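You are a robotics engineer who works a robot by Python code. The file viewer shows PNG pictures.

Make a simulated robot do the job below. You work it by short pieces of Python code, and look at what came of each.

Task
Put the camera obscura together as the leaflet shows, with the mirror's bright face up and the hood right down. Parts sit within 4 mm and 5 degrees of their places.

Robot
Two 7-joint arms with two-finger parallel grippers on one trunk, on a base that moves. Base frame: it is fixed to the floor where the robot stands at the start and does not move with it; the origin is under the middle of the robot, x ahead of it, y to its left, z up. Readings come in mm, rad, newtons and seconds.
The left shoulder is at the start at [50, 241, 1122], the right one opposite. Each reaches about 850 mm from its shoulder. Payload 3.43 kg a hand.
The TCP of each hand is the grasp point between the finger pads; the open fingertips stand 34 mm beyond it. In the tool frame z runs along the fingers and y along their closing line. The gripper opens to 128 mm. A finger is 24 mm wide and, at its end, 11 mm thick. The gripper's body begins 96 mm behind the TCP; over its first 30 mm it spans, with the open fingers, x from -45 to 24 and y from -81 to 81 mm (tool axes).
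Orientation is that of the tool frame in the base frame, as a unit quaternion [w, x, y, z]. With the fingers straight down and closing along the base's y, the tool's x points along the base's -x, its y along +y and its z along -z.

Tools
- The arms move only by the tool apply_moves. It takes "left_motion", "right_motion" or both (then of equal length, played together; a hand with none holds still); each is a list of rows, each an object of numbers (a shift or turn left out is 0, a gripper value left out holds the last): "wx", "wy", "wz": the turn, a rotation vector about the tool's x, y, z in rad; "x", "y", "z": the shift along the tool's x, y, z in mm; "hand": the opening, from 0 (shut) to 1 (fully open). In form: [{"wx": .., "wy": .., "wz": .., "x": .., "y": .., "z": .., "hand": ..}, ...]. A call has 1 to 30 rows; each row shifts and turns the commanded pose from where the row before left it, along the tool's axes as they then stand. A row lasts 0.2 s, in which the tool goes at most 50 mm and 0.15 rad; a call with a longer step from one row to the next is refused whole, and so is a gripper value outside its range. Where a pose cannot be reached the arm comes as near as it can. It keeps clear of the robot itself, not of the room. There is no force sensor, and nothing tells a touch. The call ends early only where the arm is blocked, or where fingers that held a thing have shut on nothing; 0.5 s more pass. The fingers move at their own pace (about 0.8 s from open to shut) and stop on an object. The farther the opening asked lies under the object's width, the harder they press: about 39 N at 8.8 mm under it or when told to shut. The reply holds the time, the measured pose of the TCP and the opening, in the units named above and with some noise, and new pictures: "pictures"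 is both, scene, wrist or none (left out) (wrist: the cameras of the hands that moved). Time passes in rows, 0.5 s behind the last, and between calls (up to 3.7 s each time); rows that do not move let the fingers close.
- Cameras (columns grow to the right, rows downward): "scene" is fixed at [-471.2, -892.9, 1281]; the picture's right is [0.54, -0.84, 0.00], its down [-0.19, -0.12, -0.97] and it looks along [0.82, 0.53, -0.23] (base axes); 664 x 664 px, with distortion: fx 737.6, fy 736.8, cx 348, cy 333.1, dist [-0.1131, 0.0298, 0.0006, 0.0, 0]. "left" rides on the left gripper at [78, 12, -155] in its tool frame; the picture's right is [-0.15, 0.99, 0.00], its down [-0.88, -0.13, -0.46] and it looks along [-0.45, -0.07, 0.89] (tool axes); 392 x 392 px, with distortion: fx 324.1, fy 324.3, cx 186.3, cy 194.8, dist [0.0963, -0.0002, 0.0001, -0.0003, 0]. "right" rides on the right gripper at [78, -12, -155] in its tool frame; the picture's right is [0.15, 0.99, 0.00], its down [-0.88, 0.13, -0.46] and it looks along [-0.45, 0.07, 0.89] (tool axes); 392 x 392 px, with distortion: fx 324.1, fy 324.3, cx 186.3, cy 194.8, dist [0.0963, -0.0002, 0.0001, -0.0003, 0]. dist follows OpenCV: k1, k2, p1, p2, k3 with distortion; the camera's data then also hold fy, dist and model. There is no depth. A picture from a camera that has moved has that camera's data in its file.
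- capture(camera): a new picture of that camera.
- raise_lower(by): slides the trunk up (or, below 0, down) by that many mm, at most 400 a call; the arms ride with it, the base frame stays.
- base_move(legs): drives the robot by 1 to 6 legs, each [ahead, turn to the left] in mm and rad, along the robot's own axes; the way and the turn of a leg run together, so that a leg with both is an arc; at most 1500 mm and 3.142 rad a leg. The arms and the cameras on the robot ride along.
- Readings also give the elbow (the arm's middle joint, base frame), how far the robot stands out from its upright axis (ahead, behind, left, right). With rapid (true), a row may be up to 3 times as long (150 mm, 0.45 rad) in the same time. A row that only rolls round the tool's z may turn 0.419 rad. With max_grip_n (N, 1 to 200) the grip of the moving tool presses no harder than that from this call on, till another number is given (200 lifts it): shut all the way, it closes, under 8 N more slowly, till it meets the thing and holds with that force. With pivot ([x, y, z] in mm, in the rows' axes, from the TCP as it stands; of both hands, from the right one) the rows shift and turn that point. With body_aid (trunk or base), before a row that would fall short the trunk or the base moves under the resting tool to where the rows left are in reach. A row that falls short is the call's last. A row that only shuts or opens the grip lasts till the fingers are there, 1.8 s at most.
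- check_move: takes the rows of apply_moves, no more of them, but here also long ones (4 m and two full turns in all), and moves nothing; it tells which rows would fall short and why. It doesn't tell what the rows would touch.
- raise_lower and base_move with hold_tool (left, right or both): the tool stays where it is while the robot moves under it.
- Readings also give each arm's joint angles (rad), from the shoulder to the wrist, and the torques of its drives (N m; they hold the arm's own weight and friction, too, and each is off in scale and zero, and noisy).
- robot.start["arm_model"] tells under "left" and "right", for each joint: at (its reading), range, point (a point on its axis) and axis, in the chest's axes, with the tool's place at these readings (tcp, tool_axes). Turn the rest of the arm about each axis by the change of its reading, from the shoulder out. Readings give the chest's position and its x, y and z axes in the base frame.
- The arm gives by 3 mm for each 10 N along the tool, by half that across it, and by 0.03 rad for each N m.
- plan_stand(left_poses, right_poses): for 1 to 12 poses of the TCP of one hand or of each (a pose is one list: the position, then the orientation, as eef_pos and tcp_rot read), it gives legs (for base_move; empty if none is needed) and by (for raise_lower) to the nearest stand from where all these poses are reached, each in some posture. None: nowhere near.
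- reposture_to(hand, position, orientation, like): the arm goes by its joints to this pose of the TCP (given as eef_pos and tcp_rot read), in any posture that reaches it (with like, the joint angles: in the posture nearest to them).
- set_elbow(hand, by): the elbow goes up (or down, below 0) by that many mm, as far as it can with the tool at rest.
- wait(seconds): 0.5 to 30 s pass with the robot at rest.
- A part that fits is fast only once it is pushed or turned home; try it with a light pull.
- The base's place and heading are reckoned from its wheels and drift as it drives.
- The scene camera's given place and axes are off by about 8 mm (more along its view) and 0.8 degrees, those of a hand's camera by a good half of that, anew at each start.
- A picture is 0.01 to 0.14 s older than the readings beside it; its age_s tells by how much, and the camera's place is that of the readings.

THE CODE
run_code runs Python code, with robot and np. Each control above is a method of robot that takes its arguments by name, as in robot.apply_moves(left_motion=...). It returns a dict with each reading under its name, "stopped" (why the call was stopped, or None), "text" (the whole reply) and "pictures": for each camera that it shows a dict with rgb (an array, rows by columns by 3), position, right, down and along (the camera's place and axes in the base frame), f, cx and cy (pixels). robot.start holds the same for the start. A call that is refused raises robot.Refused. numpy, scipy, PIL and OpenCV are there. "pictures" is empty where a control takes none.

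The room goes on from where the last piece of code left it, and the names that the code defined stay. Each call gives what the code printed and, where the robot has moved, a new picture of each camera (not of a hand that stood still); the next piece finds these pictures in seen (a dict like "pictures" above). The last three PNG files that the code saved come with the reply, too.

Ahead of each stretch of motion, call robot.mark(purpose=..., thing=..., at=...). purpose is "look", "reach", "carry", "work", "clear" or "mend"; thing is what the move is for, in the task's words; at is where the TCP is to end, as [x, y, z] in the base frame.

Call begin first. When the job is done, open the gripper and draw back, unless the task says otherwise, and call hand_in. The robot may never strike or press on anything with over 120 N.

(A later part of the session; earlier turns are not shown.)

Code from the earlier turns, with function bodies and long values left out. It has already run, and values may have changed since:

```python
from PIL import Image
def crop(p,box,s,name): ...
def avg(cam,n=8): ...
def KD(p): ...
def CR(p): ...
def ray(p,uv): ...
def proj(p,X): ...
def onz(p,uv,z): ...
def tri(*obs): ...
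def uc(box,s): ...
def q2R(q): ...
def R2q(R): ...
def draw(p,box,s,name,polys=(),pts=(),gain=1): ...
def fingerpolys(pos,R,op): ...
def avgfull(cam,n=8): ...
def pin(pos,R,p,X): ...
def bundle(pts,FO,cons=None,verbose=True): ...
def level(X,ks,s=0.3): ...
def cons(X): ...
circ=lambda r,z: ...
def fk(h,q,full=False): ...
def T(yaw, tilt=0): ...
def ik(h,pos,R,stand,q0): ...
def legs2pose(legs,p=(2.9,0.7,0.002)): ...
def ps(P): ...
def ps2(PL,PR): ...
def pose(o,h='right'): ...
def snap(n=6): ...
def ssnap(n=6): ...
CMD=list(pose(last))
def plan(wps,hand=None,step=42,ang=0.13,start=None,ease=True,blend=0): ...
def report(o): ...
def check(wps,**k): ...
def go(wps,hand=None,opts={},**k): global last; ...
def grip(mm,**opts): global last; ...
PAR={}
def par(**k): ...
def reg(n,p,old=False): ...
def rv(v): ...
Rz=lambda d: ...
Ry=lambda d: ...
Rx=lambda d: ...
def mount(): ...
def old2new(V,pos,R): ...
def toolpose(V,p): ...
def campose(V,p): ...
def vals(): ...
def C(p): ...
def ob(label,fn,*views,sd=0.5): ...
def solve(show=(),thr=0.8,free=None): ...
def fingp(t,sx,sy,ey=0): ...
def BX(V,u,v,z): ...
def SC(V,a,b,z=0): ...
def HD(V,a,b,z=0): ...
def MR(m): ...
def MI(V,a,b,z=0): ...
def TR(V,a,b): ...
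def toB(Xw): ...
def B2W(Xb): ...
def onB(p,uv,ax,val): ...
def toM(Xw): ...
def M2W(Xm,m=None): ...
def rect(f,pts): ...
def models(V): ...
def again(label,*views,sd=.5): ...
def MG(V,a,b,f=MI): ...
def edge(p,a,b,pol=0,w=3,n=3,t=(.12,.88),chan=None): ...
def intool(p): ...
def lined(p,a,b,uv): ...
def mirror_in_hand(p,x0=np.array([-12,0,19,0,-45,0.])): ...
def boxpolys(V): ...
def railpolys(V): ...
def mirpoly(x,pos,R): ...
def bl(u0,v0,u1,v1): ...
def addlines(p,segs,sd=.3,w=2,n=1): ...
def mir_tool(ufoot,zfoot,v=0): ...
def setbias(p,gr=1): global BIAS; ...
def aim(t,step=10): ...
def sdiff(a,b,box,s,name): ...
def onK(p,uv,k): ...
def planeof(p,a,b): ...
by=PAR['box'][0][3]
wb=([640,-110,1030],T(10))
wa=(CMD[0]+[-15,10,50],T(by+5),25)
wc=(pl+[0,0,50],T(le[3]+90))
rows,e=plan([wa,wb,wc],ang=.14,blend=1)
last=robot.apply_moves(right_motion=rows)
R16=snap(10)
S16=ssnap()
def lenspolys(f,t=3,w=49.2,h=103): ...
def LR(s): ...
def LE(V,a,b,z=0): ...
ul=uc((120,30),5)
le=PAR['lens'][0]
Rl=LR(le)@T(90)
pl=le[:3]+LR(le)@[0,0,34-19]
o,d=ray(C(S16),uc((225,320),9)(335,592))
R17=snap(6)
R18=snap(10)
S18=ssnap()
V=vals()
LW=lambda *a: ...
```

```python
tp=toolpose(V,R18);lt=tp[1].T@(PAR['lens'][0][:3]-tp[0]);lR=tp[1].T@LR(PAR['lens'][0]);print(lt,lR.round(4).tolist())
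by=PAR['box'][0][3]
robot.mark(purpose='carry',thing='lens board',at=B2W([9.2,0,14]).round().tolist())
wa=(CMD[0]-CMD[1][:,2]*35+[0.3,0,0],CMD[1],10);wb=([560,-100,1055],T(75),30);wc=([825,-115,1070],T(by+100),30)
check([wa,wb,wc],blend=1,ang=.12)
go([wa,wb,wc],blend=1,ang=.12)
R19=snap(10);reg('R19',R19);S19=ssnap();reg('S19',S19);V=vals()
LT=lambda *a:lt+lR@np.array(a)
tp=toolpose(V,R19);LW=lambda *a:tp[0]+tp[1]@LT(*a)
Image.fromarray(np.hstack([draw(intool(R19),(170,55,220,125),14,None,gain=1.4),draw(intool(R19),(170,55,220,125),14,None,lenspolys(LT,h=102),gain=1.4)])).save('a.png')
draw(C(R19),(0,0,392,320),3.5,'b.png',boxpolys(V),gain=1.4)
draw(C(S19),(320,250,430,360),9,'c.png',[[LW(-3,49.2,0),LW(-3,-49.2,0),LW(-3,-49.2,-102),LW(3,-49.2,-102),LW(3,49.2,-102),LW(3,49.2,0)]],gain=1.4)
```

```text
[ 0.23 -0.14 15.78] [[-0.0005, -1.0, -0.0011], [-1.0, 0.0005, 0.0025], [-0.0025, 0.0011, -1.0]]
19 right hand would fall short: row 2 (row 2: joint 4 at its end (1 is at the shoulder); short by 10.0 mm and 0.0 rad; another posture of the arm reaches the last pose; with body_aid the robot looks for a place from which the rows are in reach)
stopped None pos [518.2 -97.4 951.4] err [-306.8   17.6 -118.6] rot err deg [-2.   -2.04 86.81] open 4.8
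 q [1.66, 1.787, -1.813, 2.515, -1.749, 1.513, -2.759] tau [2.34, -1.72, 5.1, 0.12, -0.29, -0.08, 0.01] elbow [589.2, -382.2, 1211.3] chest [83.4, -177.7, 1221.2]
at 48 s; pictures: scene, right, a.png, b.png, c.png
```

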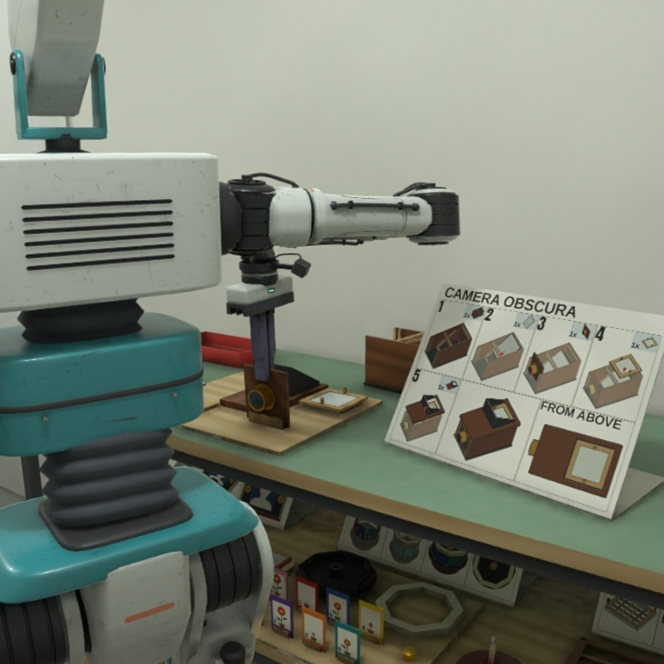

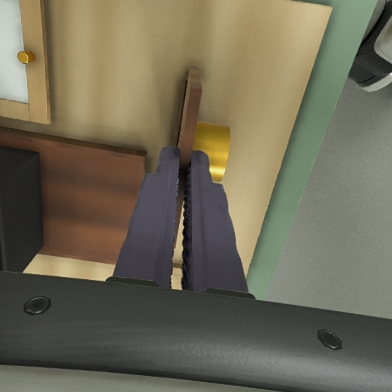

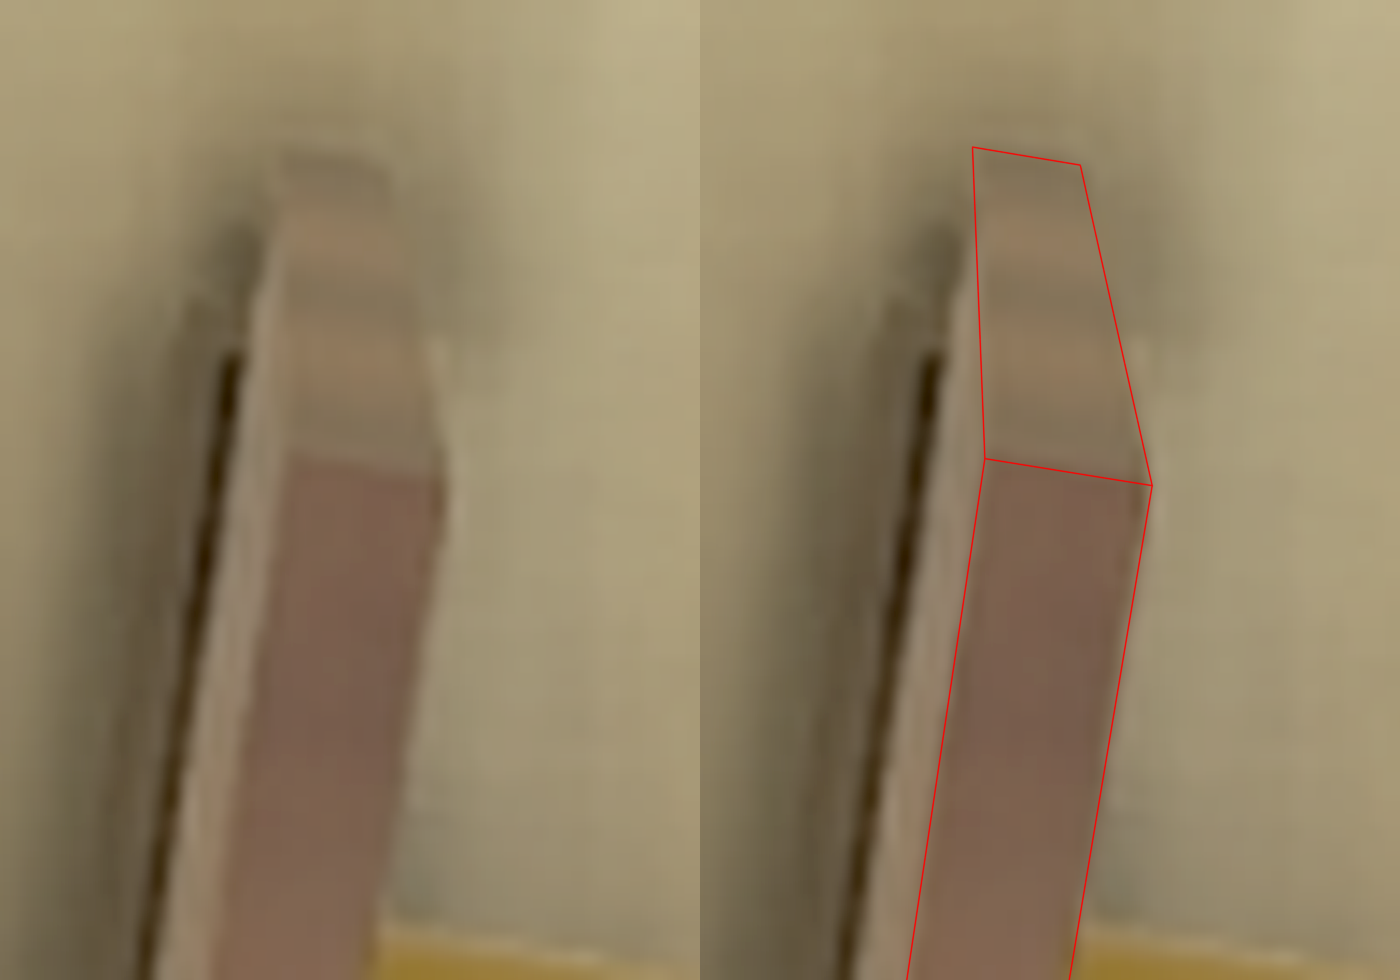

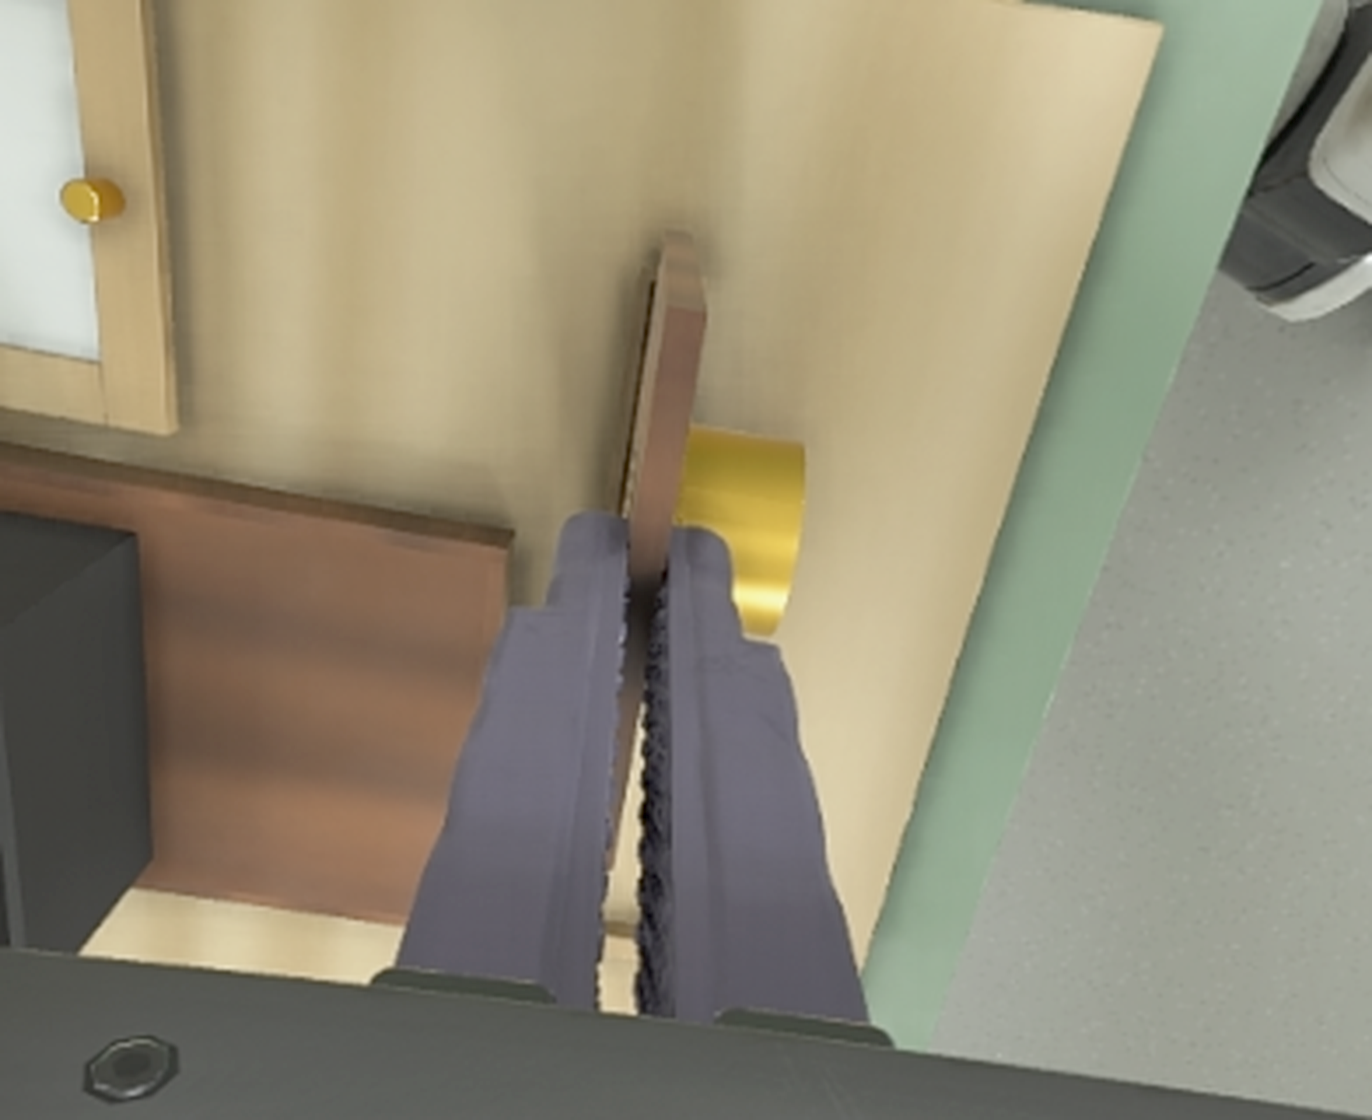

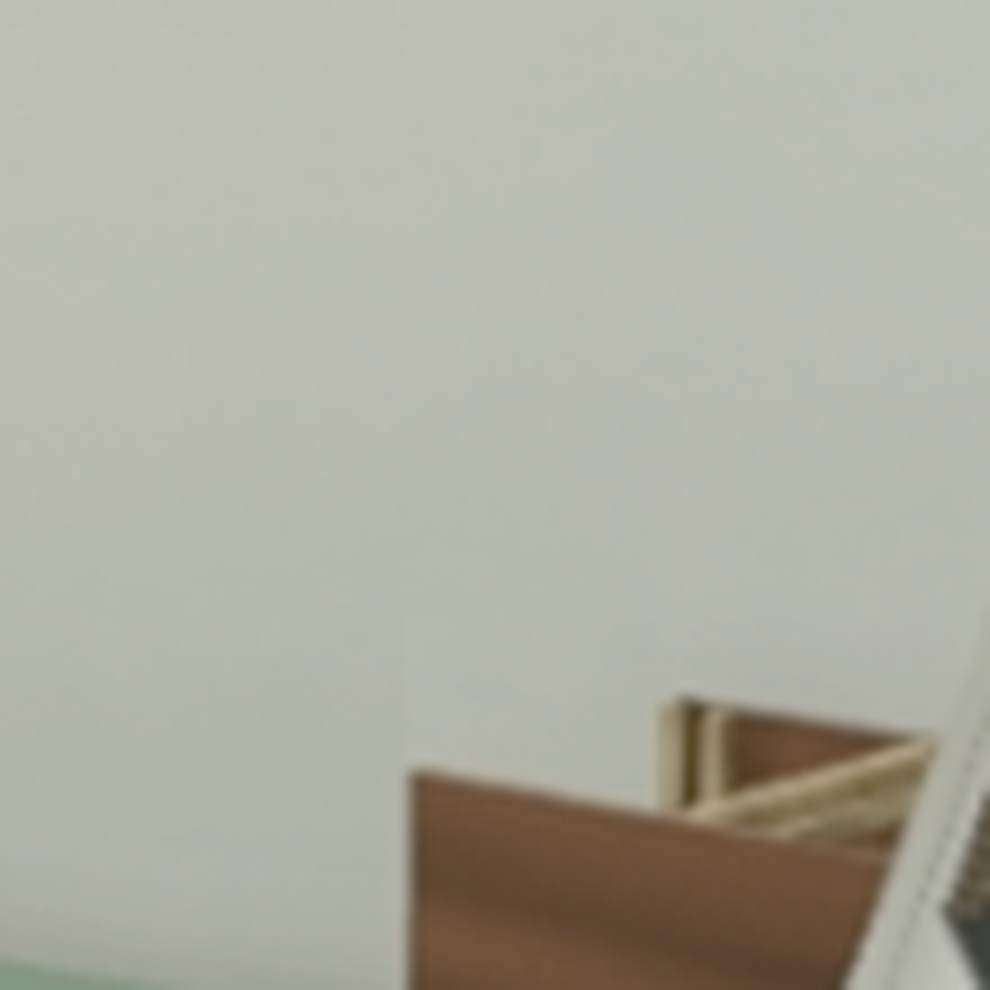

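```python
print(last['text'][-400:]);print([k for k in last])
V=vals();tp=toolpose(V,R19);CMD[:]=[tp[0].copy(),R18['cmd'][1].copy()];print(CMD[0])
le=PAR['lens'][0]
foot=CMD[0]+CMD[1][:,2]*117
wa=(foot+Rz(le[3])@[-0.5,5,117+14],Rz(le[3])@Ry(-1.2)@T(90),8);wa2=(foot+Rz(le[3])@[-0.7,9,117+35],T(le[3]+90),12)
wb=([560,-92,1055],T(75),30);wc=([825,-115,1070],T(by+100),30)
check([wa,wa2,wb,wc],blend=1,ang=.12)
_go=go
def go(wps,hand=None,opts={},**k):
    rows,e=plan(wps,hand,**k);t=robot.check_move(right_motion=rows)['text']
    if 'every row is in reach' not in t: raise RuntimeError(t)
    _go(wps,hand,opts,**k)
    if np.linalg.norm(pose(last)[0]-CMD[0])>9: CMD[:]=pose(last);raise RuntimeError(last['text'])
```

```text
can: row 2 (row 2: joint 4 at its end (1 is at the shoulder); short by 10.0 mm and 0.0 rad)
right joints allow a turn about the tool's z of: [5.76, -0.175]
trunk travel left (down, up): [-393.0, 8.0]
robot x, y, heading: [80.6, -178.1, 1.184]
stands out: [398.0, 280.0, 442.0, 613.0]
chest position: [83.4, -177.7, 1221.2]
chest axes: [[0.3812, 0.9245, 0.0], [-0.9245, 0.3812, 0.0], [0.0, 0.0, 1.0]]
['stopped', 'text', 'time', 'left_eef_pos', 'left_tcp_rot', 'left_opening', 'left_joint angles', 'left_joint torques', 'left_elbow', 'right_eef_pos', 'right_tcp_rot', 'right_opening', 'right_joint angles', 'right_joint torques', 'right_elbow', 'right hand out of reach, approached as far as the arm can', "right joints allow a turn about the tool's z of", 'trunk travel left (down, up)', 'robot x, y, heading', 'stands out', 'chest position', 'chest axes', 'pictures']
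[518.38 -97.93 952.11]
19 every row is in reach
at 48 s; pictures: scene
```

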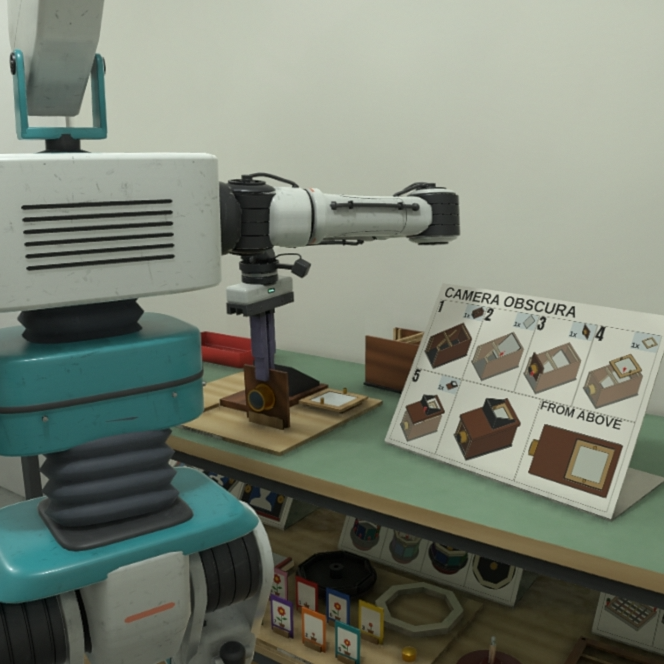

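```python
robot.mark(purpose='carry',thing='lens board',at=B2W([9.2,0,14]).round().tolist())
go([wa,wa2,wb,wc],blend=1,ang=.12)
R20=snap(10);reg('R20',R20);S20=ssnap();reg('S20',S20);V=vals()
tp=toolpose(V,R20);LW=lambda *a:tp[0]+tp[1]@LT(*a)
Image.fromarray(np.hstack([draw(intool(R20),(170,55,220,125),14,None,gain=1.4),draw(intool(R20),(170,55,220,125),14,None,lenspolys(LT,h=102),gain=1.4)])).save('a.png')
draw(C(R20),(0,40,260,300),5,'b.png',boxpolys(V),gain=1.4)
draw(C(S20),(320,250,430,360),9,'c.png',[[LW(-3,49.2,0),LW(-3,-49.2,0),LW(-3,-49.2,-102),LW(3,-49.2,-102),LW(3,49.2,-102),LW(3,49.2,0)]],gain=1.4)
```

```text
stopped None pos [ 828.4 -111.1 1069.6] err [ 3.4  3.9 -0.4] rot err deg [-0.34 -0.    0.15] open 4.8
 q [1.812, 1.543, -1.536, 1.223, -1.663, 1.834, -2.318] tau [6.11, -3.55, 6.36, 0.44, -0.02, -0.16, 0.03] elbow [624.3, -313.3, 1228.7] chest [83.5, -177.6, 1221.5]
at 53 s; pictures: scene, right, a.png, b.png, c.png
```

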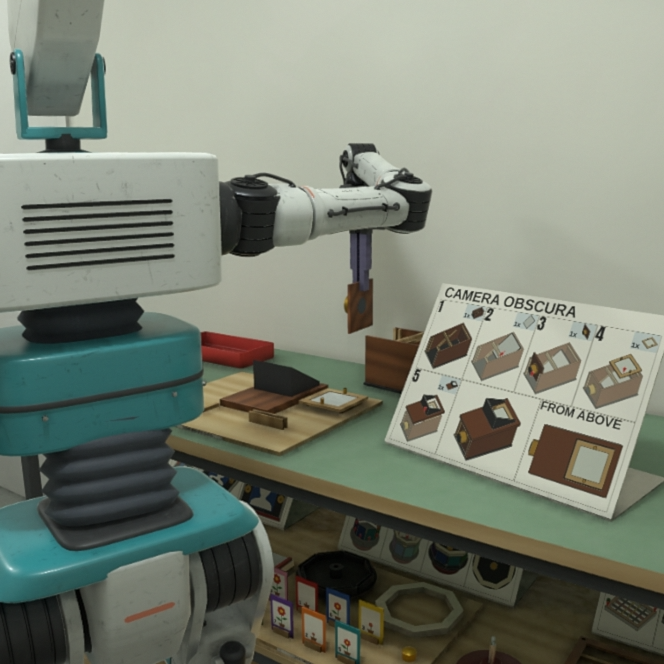

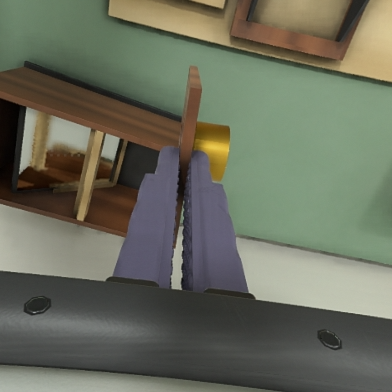

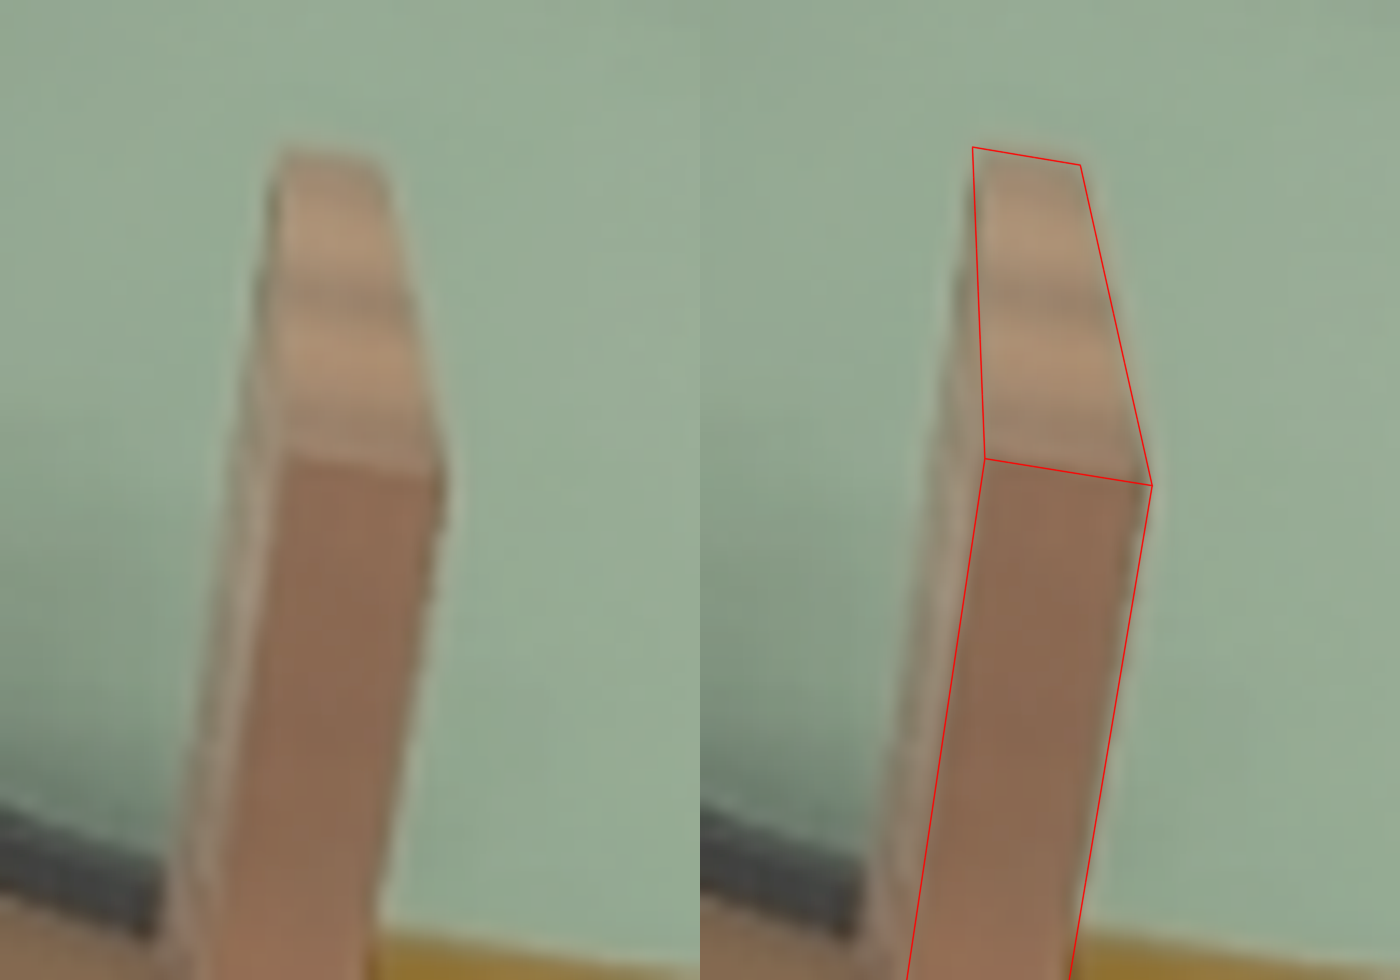

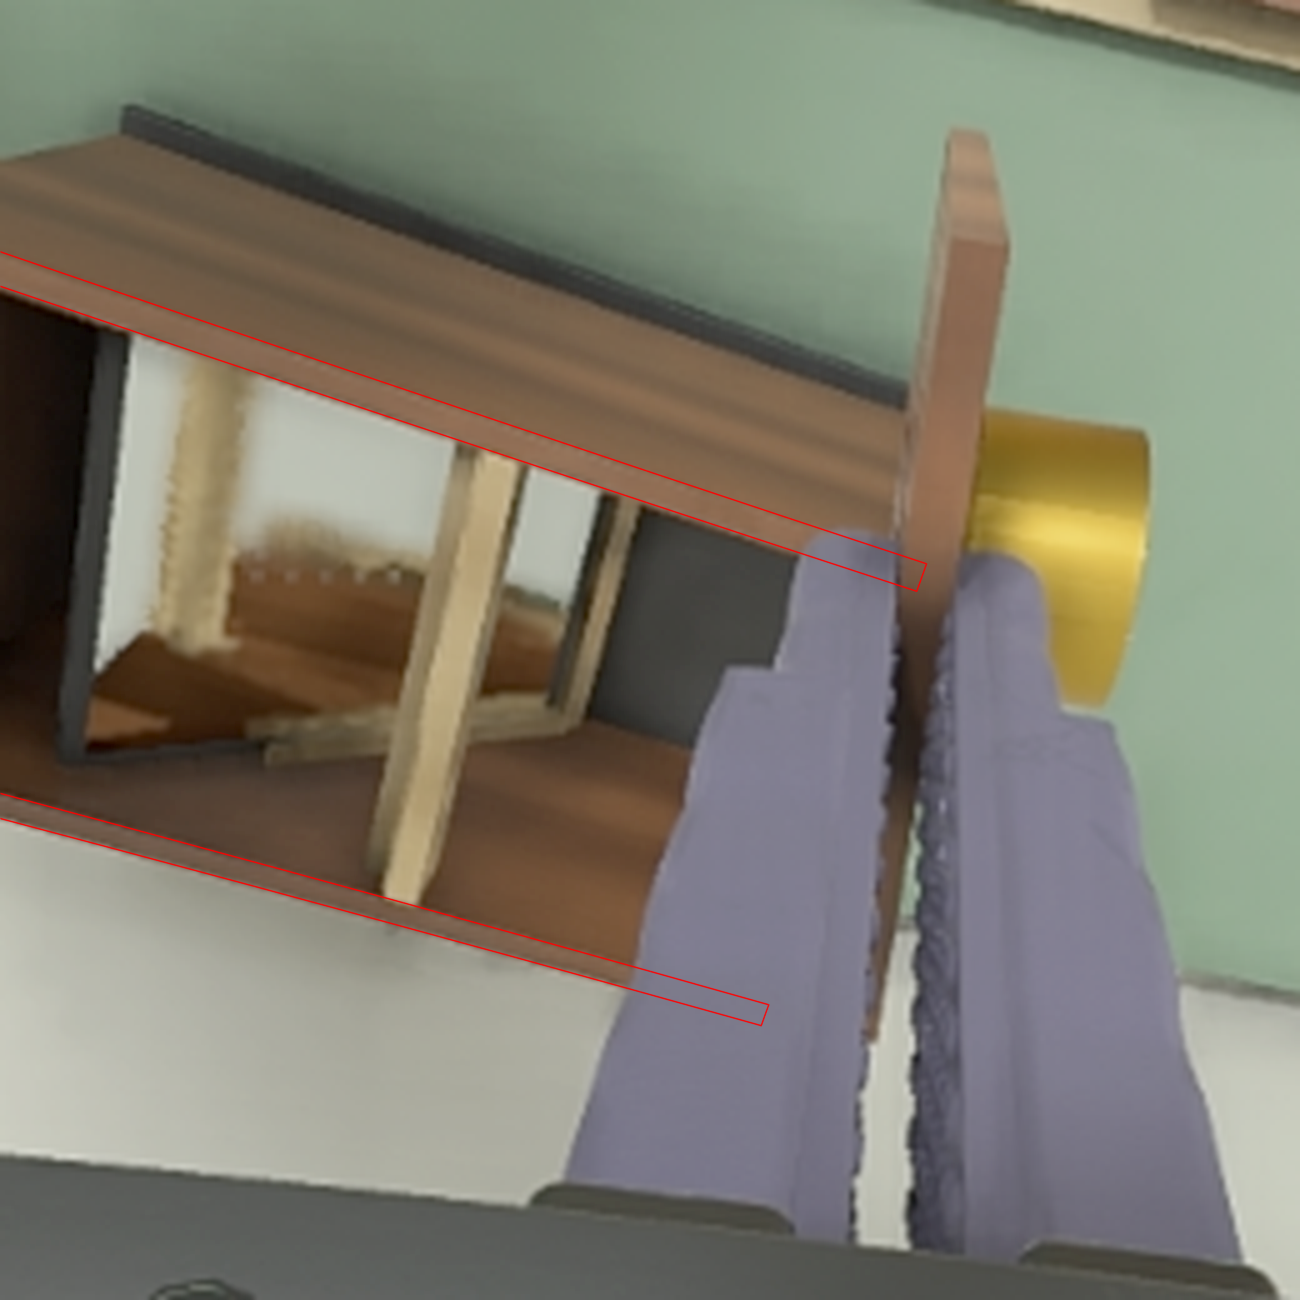

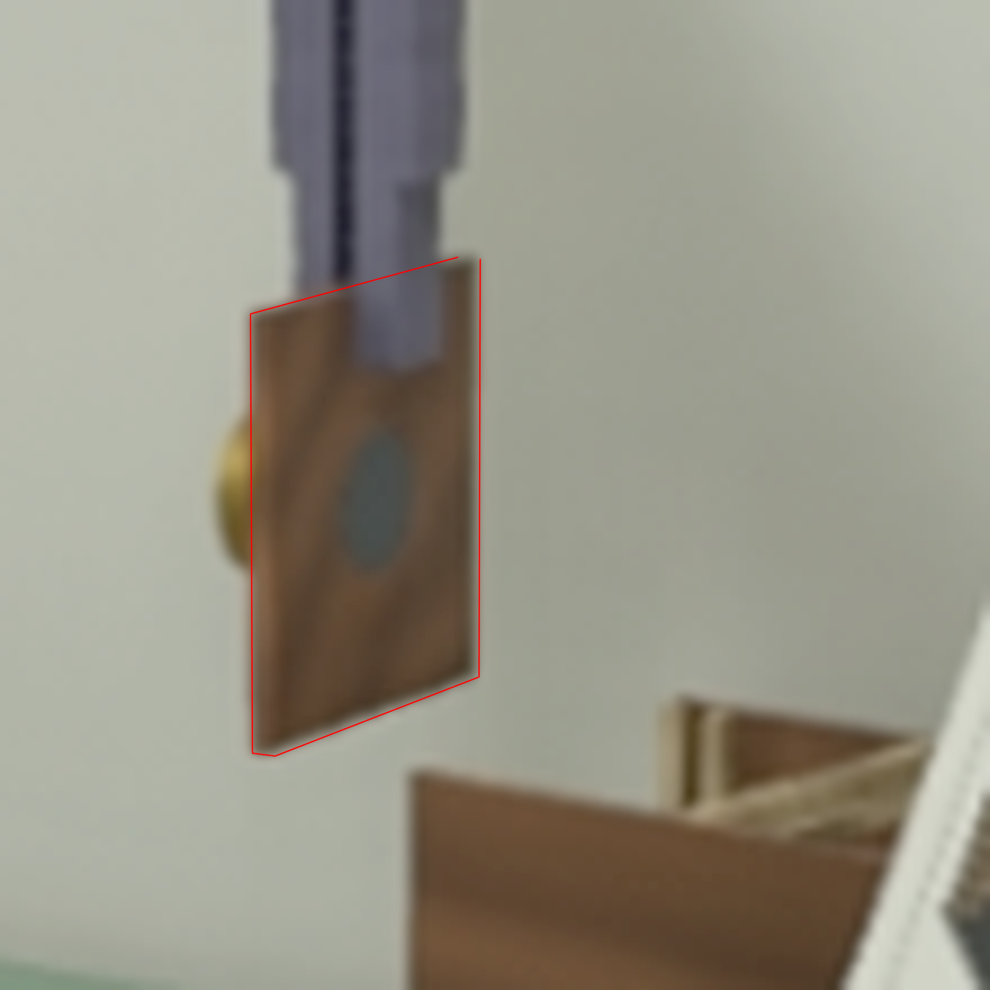

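```python
addlines(R20,[(95,'-i',145,'-i'),(45,'o',165,'o')],n=2);again('b floor b',(R20,uc((0,40),5)(121,134)))
solve(['box','ownR20'],free=['box','bd','ownR20'],thr=1.4)
setbias(R20,.7)
def lens_tool(u,zb,v=0):
    Rw=Rz(PAR['box'][0][3]);Rt=Rw@lR.T
    return B2W([u,v,zb])-Rt@LT(0,0,-102),Rt
t=aim(lens_tool(9.3,5),6);t0=aim(lens_tool(9.3,17,-8),22)
go([t0,t],blend=.7)
R21=snap(12);reg('R21',R21);S21=ssnap(8);reg('S21',S21);V=vals()
def strips():
    return [[B2W([a,sg*50.3,0]),B2W([a,sg*45,0]),B2W([b,sg*45,0]),B2W([b,sg*50.3,0])] for sg in(-1,1) for a,b in((-.3,4.1),(14.6,19.1))]+[[B2W([76,-50.3,0]),B2W([76,50.3,0]),B2W([82.5,50.3,0]),B2W([82.5,-50.3,0])]]
def lensview(p,s):
    V=vals();tp=toolpose(V,p);LW=lambda *a:tp[0]+tp[1]@LT(*a)
    print(toB([LW(0,a,b) for b in(-102,0) for a in(-49.2,49.2)]))
    Image.fromarray(np.hstack([draw(C(p),(168,45,218,105),15,None,gain=1.4),draw(C(p),(168,45,218,105),15,None,boxpolys(V)+lenspolys(LW,h=102)+strips(),gain=1.4)])).save('a.png')
    draw(C(p),(0,0,260,220),5,'b.png',boxpolys(V)+strips(),gain=1.4)
    Image.fromarray(np.hstack([draw(C(s),(355,275,420,400),9,None,gain=1.4),draw(C(s),(355,275,420,400),9,None,boxpolys(V)+[[LW(-3,49.2,0),LW(-3,-49.2,0),LW(-3,-49.2,-102),LW(3,-49.2,-102),LW(3,49.2,-102),LW(3,49.2,0)]]+strips(),gain=1.4)])).save('c.png')
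lensview(R21,S21)
```

```text
box [ 911.13 -115.68  930.78  -98.77] +- [0.1 0.1 0.3 0. ]
ownR20 [-0.25  0.08 -0.   -0.17  0.12  0.3 ] +- [0.3 0.4 0.3 1.1 1.1 1.1]
cost 56.82161019692364 341
bias [ 2.87  3.27 -0.82] [-0.22 -0.02  0.08]
stopped None pos [ 908.8 -125.1 1052.6] err [ 1.7  3.  -1.8] rot err deg [-0.12  0.05  0.39] open 4.8
 q [1.758, 1.293, -1.529, 0.59, -1.726, 1.735, -2.527] tau [7.81, -3.32, 3.95, 0.94, -0.16, -0.2, 0.14] elbow [631.8, -241.2, 1240.1] chest [83.6, -177.6, 1221.5]
[[  9.99 -51.21   4.2 ]
 [  9.4   47.18   4.1 ]
 [ 10.12 -51.1  106.2 ]
 [  9.53  47.3  106.1 ]]
at 54 s; pictures: scene, right, a.png, b.png, c.png
```

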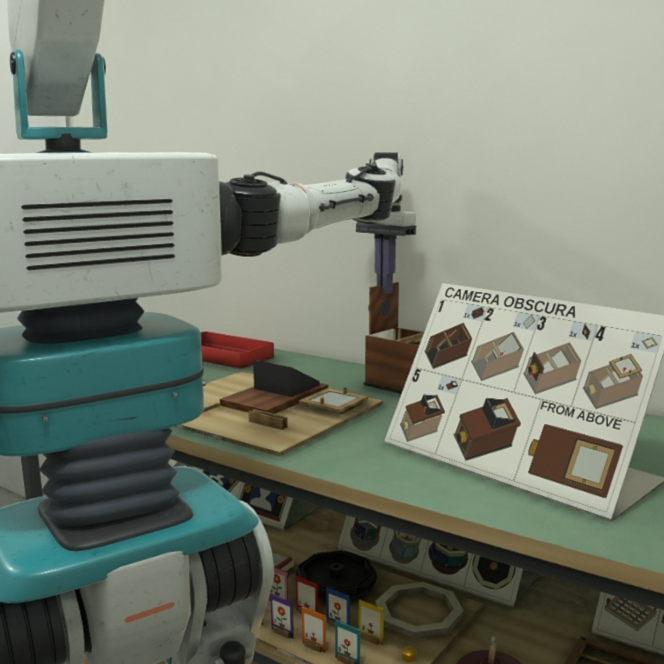

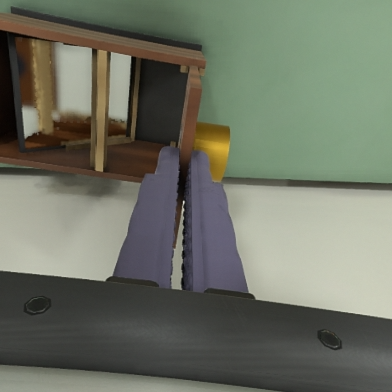

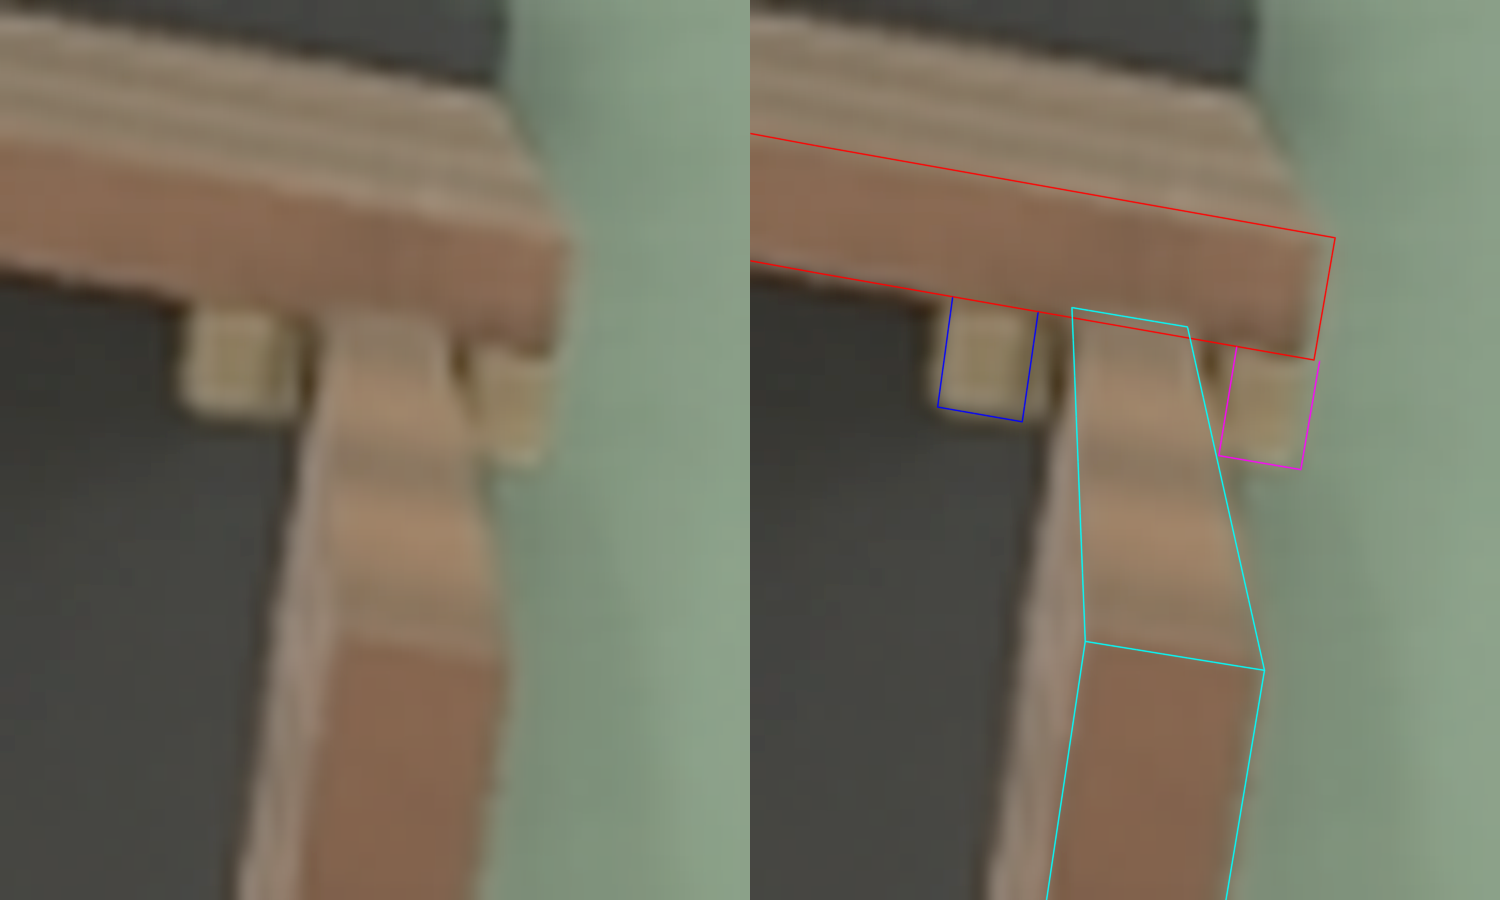

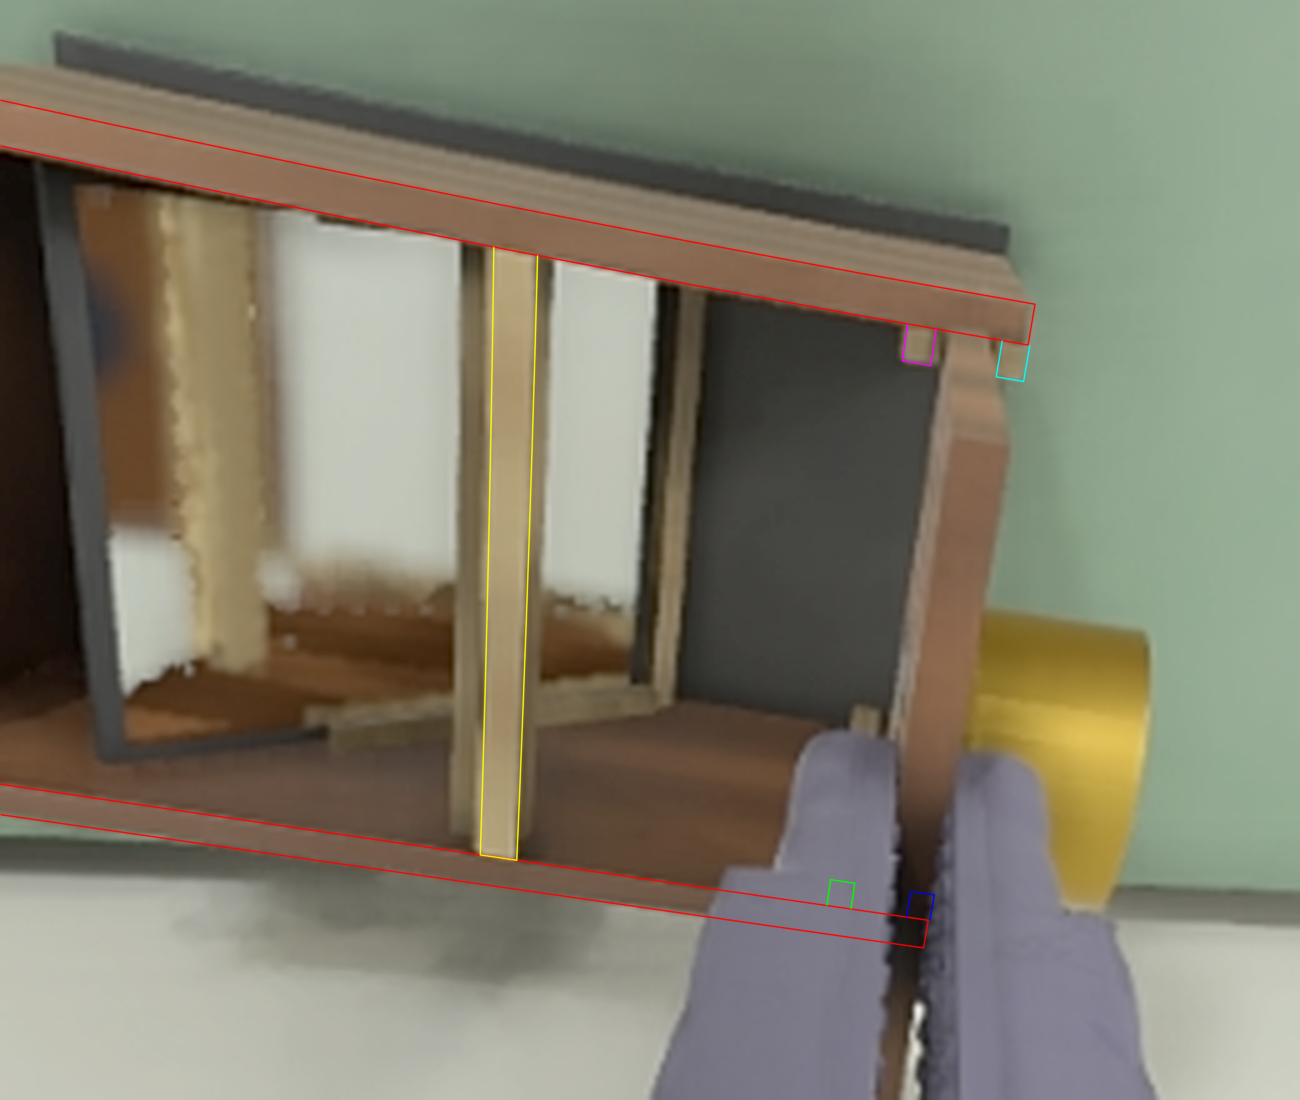

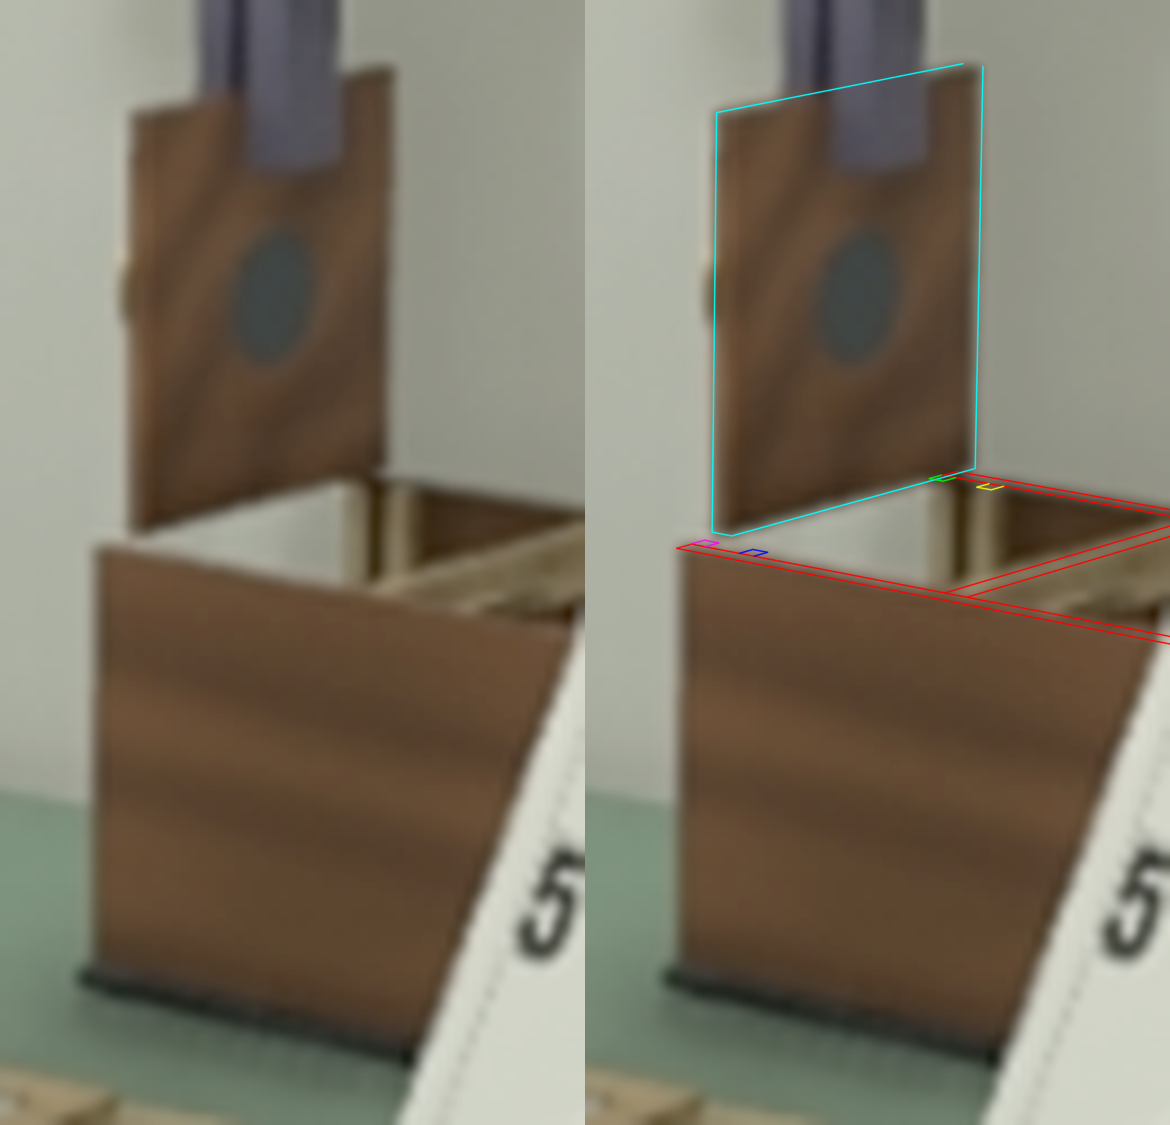

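```python
addlines(R21,[(25,'-i',55,'-i'),(95,'-i',108,'-i'),(35,'o',165,'o')]);again('b fn',(R21,uc((168,45),15)(576,237)),sd=.3)
solve(['ownR21'],free=['ownR21'],thr=1.4);lensview(R21,S21);setbias(R21,.8)
go([aim(lens_tool(9.3,1.5),2)],ease=False)
R22=snap(12);reg('R22',R22);S22=ssnap(8);reg('S22',S22)
addlines(R22,[(25,'-i',55,'-i'),(95,'-i',108,'-i'),(35,'o',165,'o')]);solve(['ownR22'],free=['ownR22'],thr=1.4)
lensview(R22,S22);setbias(R22,.8)
```

```text
ownR21 [-0.2   0.31  0.23 -0.15  0.07  0.86] +- [0.2 0.2 0.4 1.2 1.1 1.2]
cost 62.19522894012075 346
[[  9.66 -51.47   4.44]
 [  9.16  46.93   4.32]
 [  9.8  -51.35 106.43]
 [  9.3   47.05 106.32]]
bias [ 0.72  3.33 -1.45] [-0.1   0.03  0.3 ]
stopped None pos [ 910.1 -124.3 1049.8] err [ 0.9  3.8 -1.7] rot err deg [-0.11  0.22  0.15] open 4.8
 q [1.751, 1.281, -1.529, 0.564, -1.724, 1.726, -2.532] tau [7.7, -3.5, 3.84, 0.87, -0.07, -0.21, 0.1] elbow [631.1, -236.5, 1243.0] chest [83.5, -177.7, 1221.5]
ownR22 [-0.02  0.    0.3   0.2  -0.19  0.38] +- [0.2 0.4 0.4 1.2 1.1 1.2]
cost 67.96412837925803 349
[[  8.95 -49.35   2.  ]
 [  9.31  49.05   1.89]
 [  8.86 -49.23 104.  ]
 [  9.21  49.16 103.89]]
bias [ 0.75  3.61 -1.  ] [-0.12  0.08  0.07]
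at 55 s; pictures: scene, a.png, b.png, c.png
```

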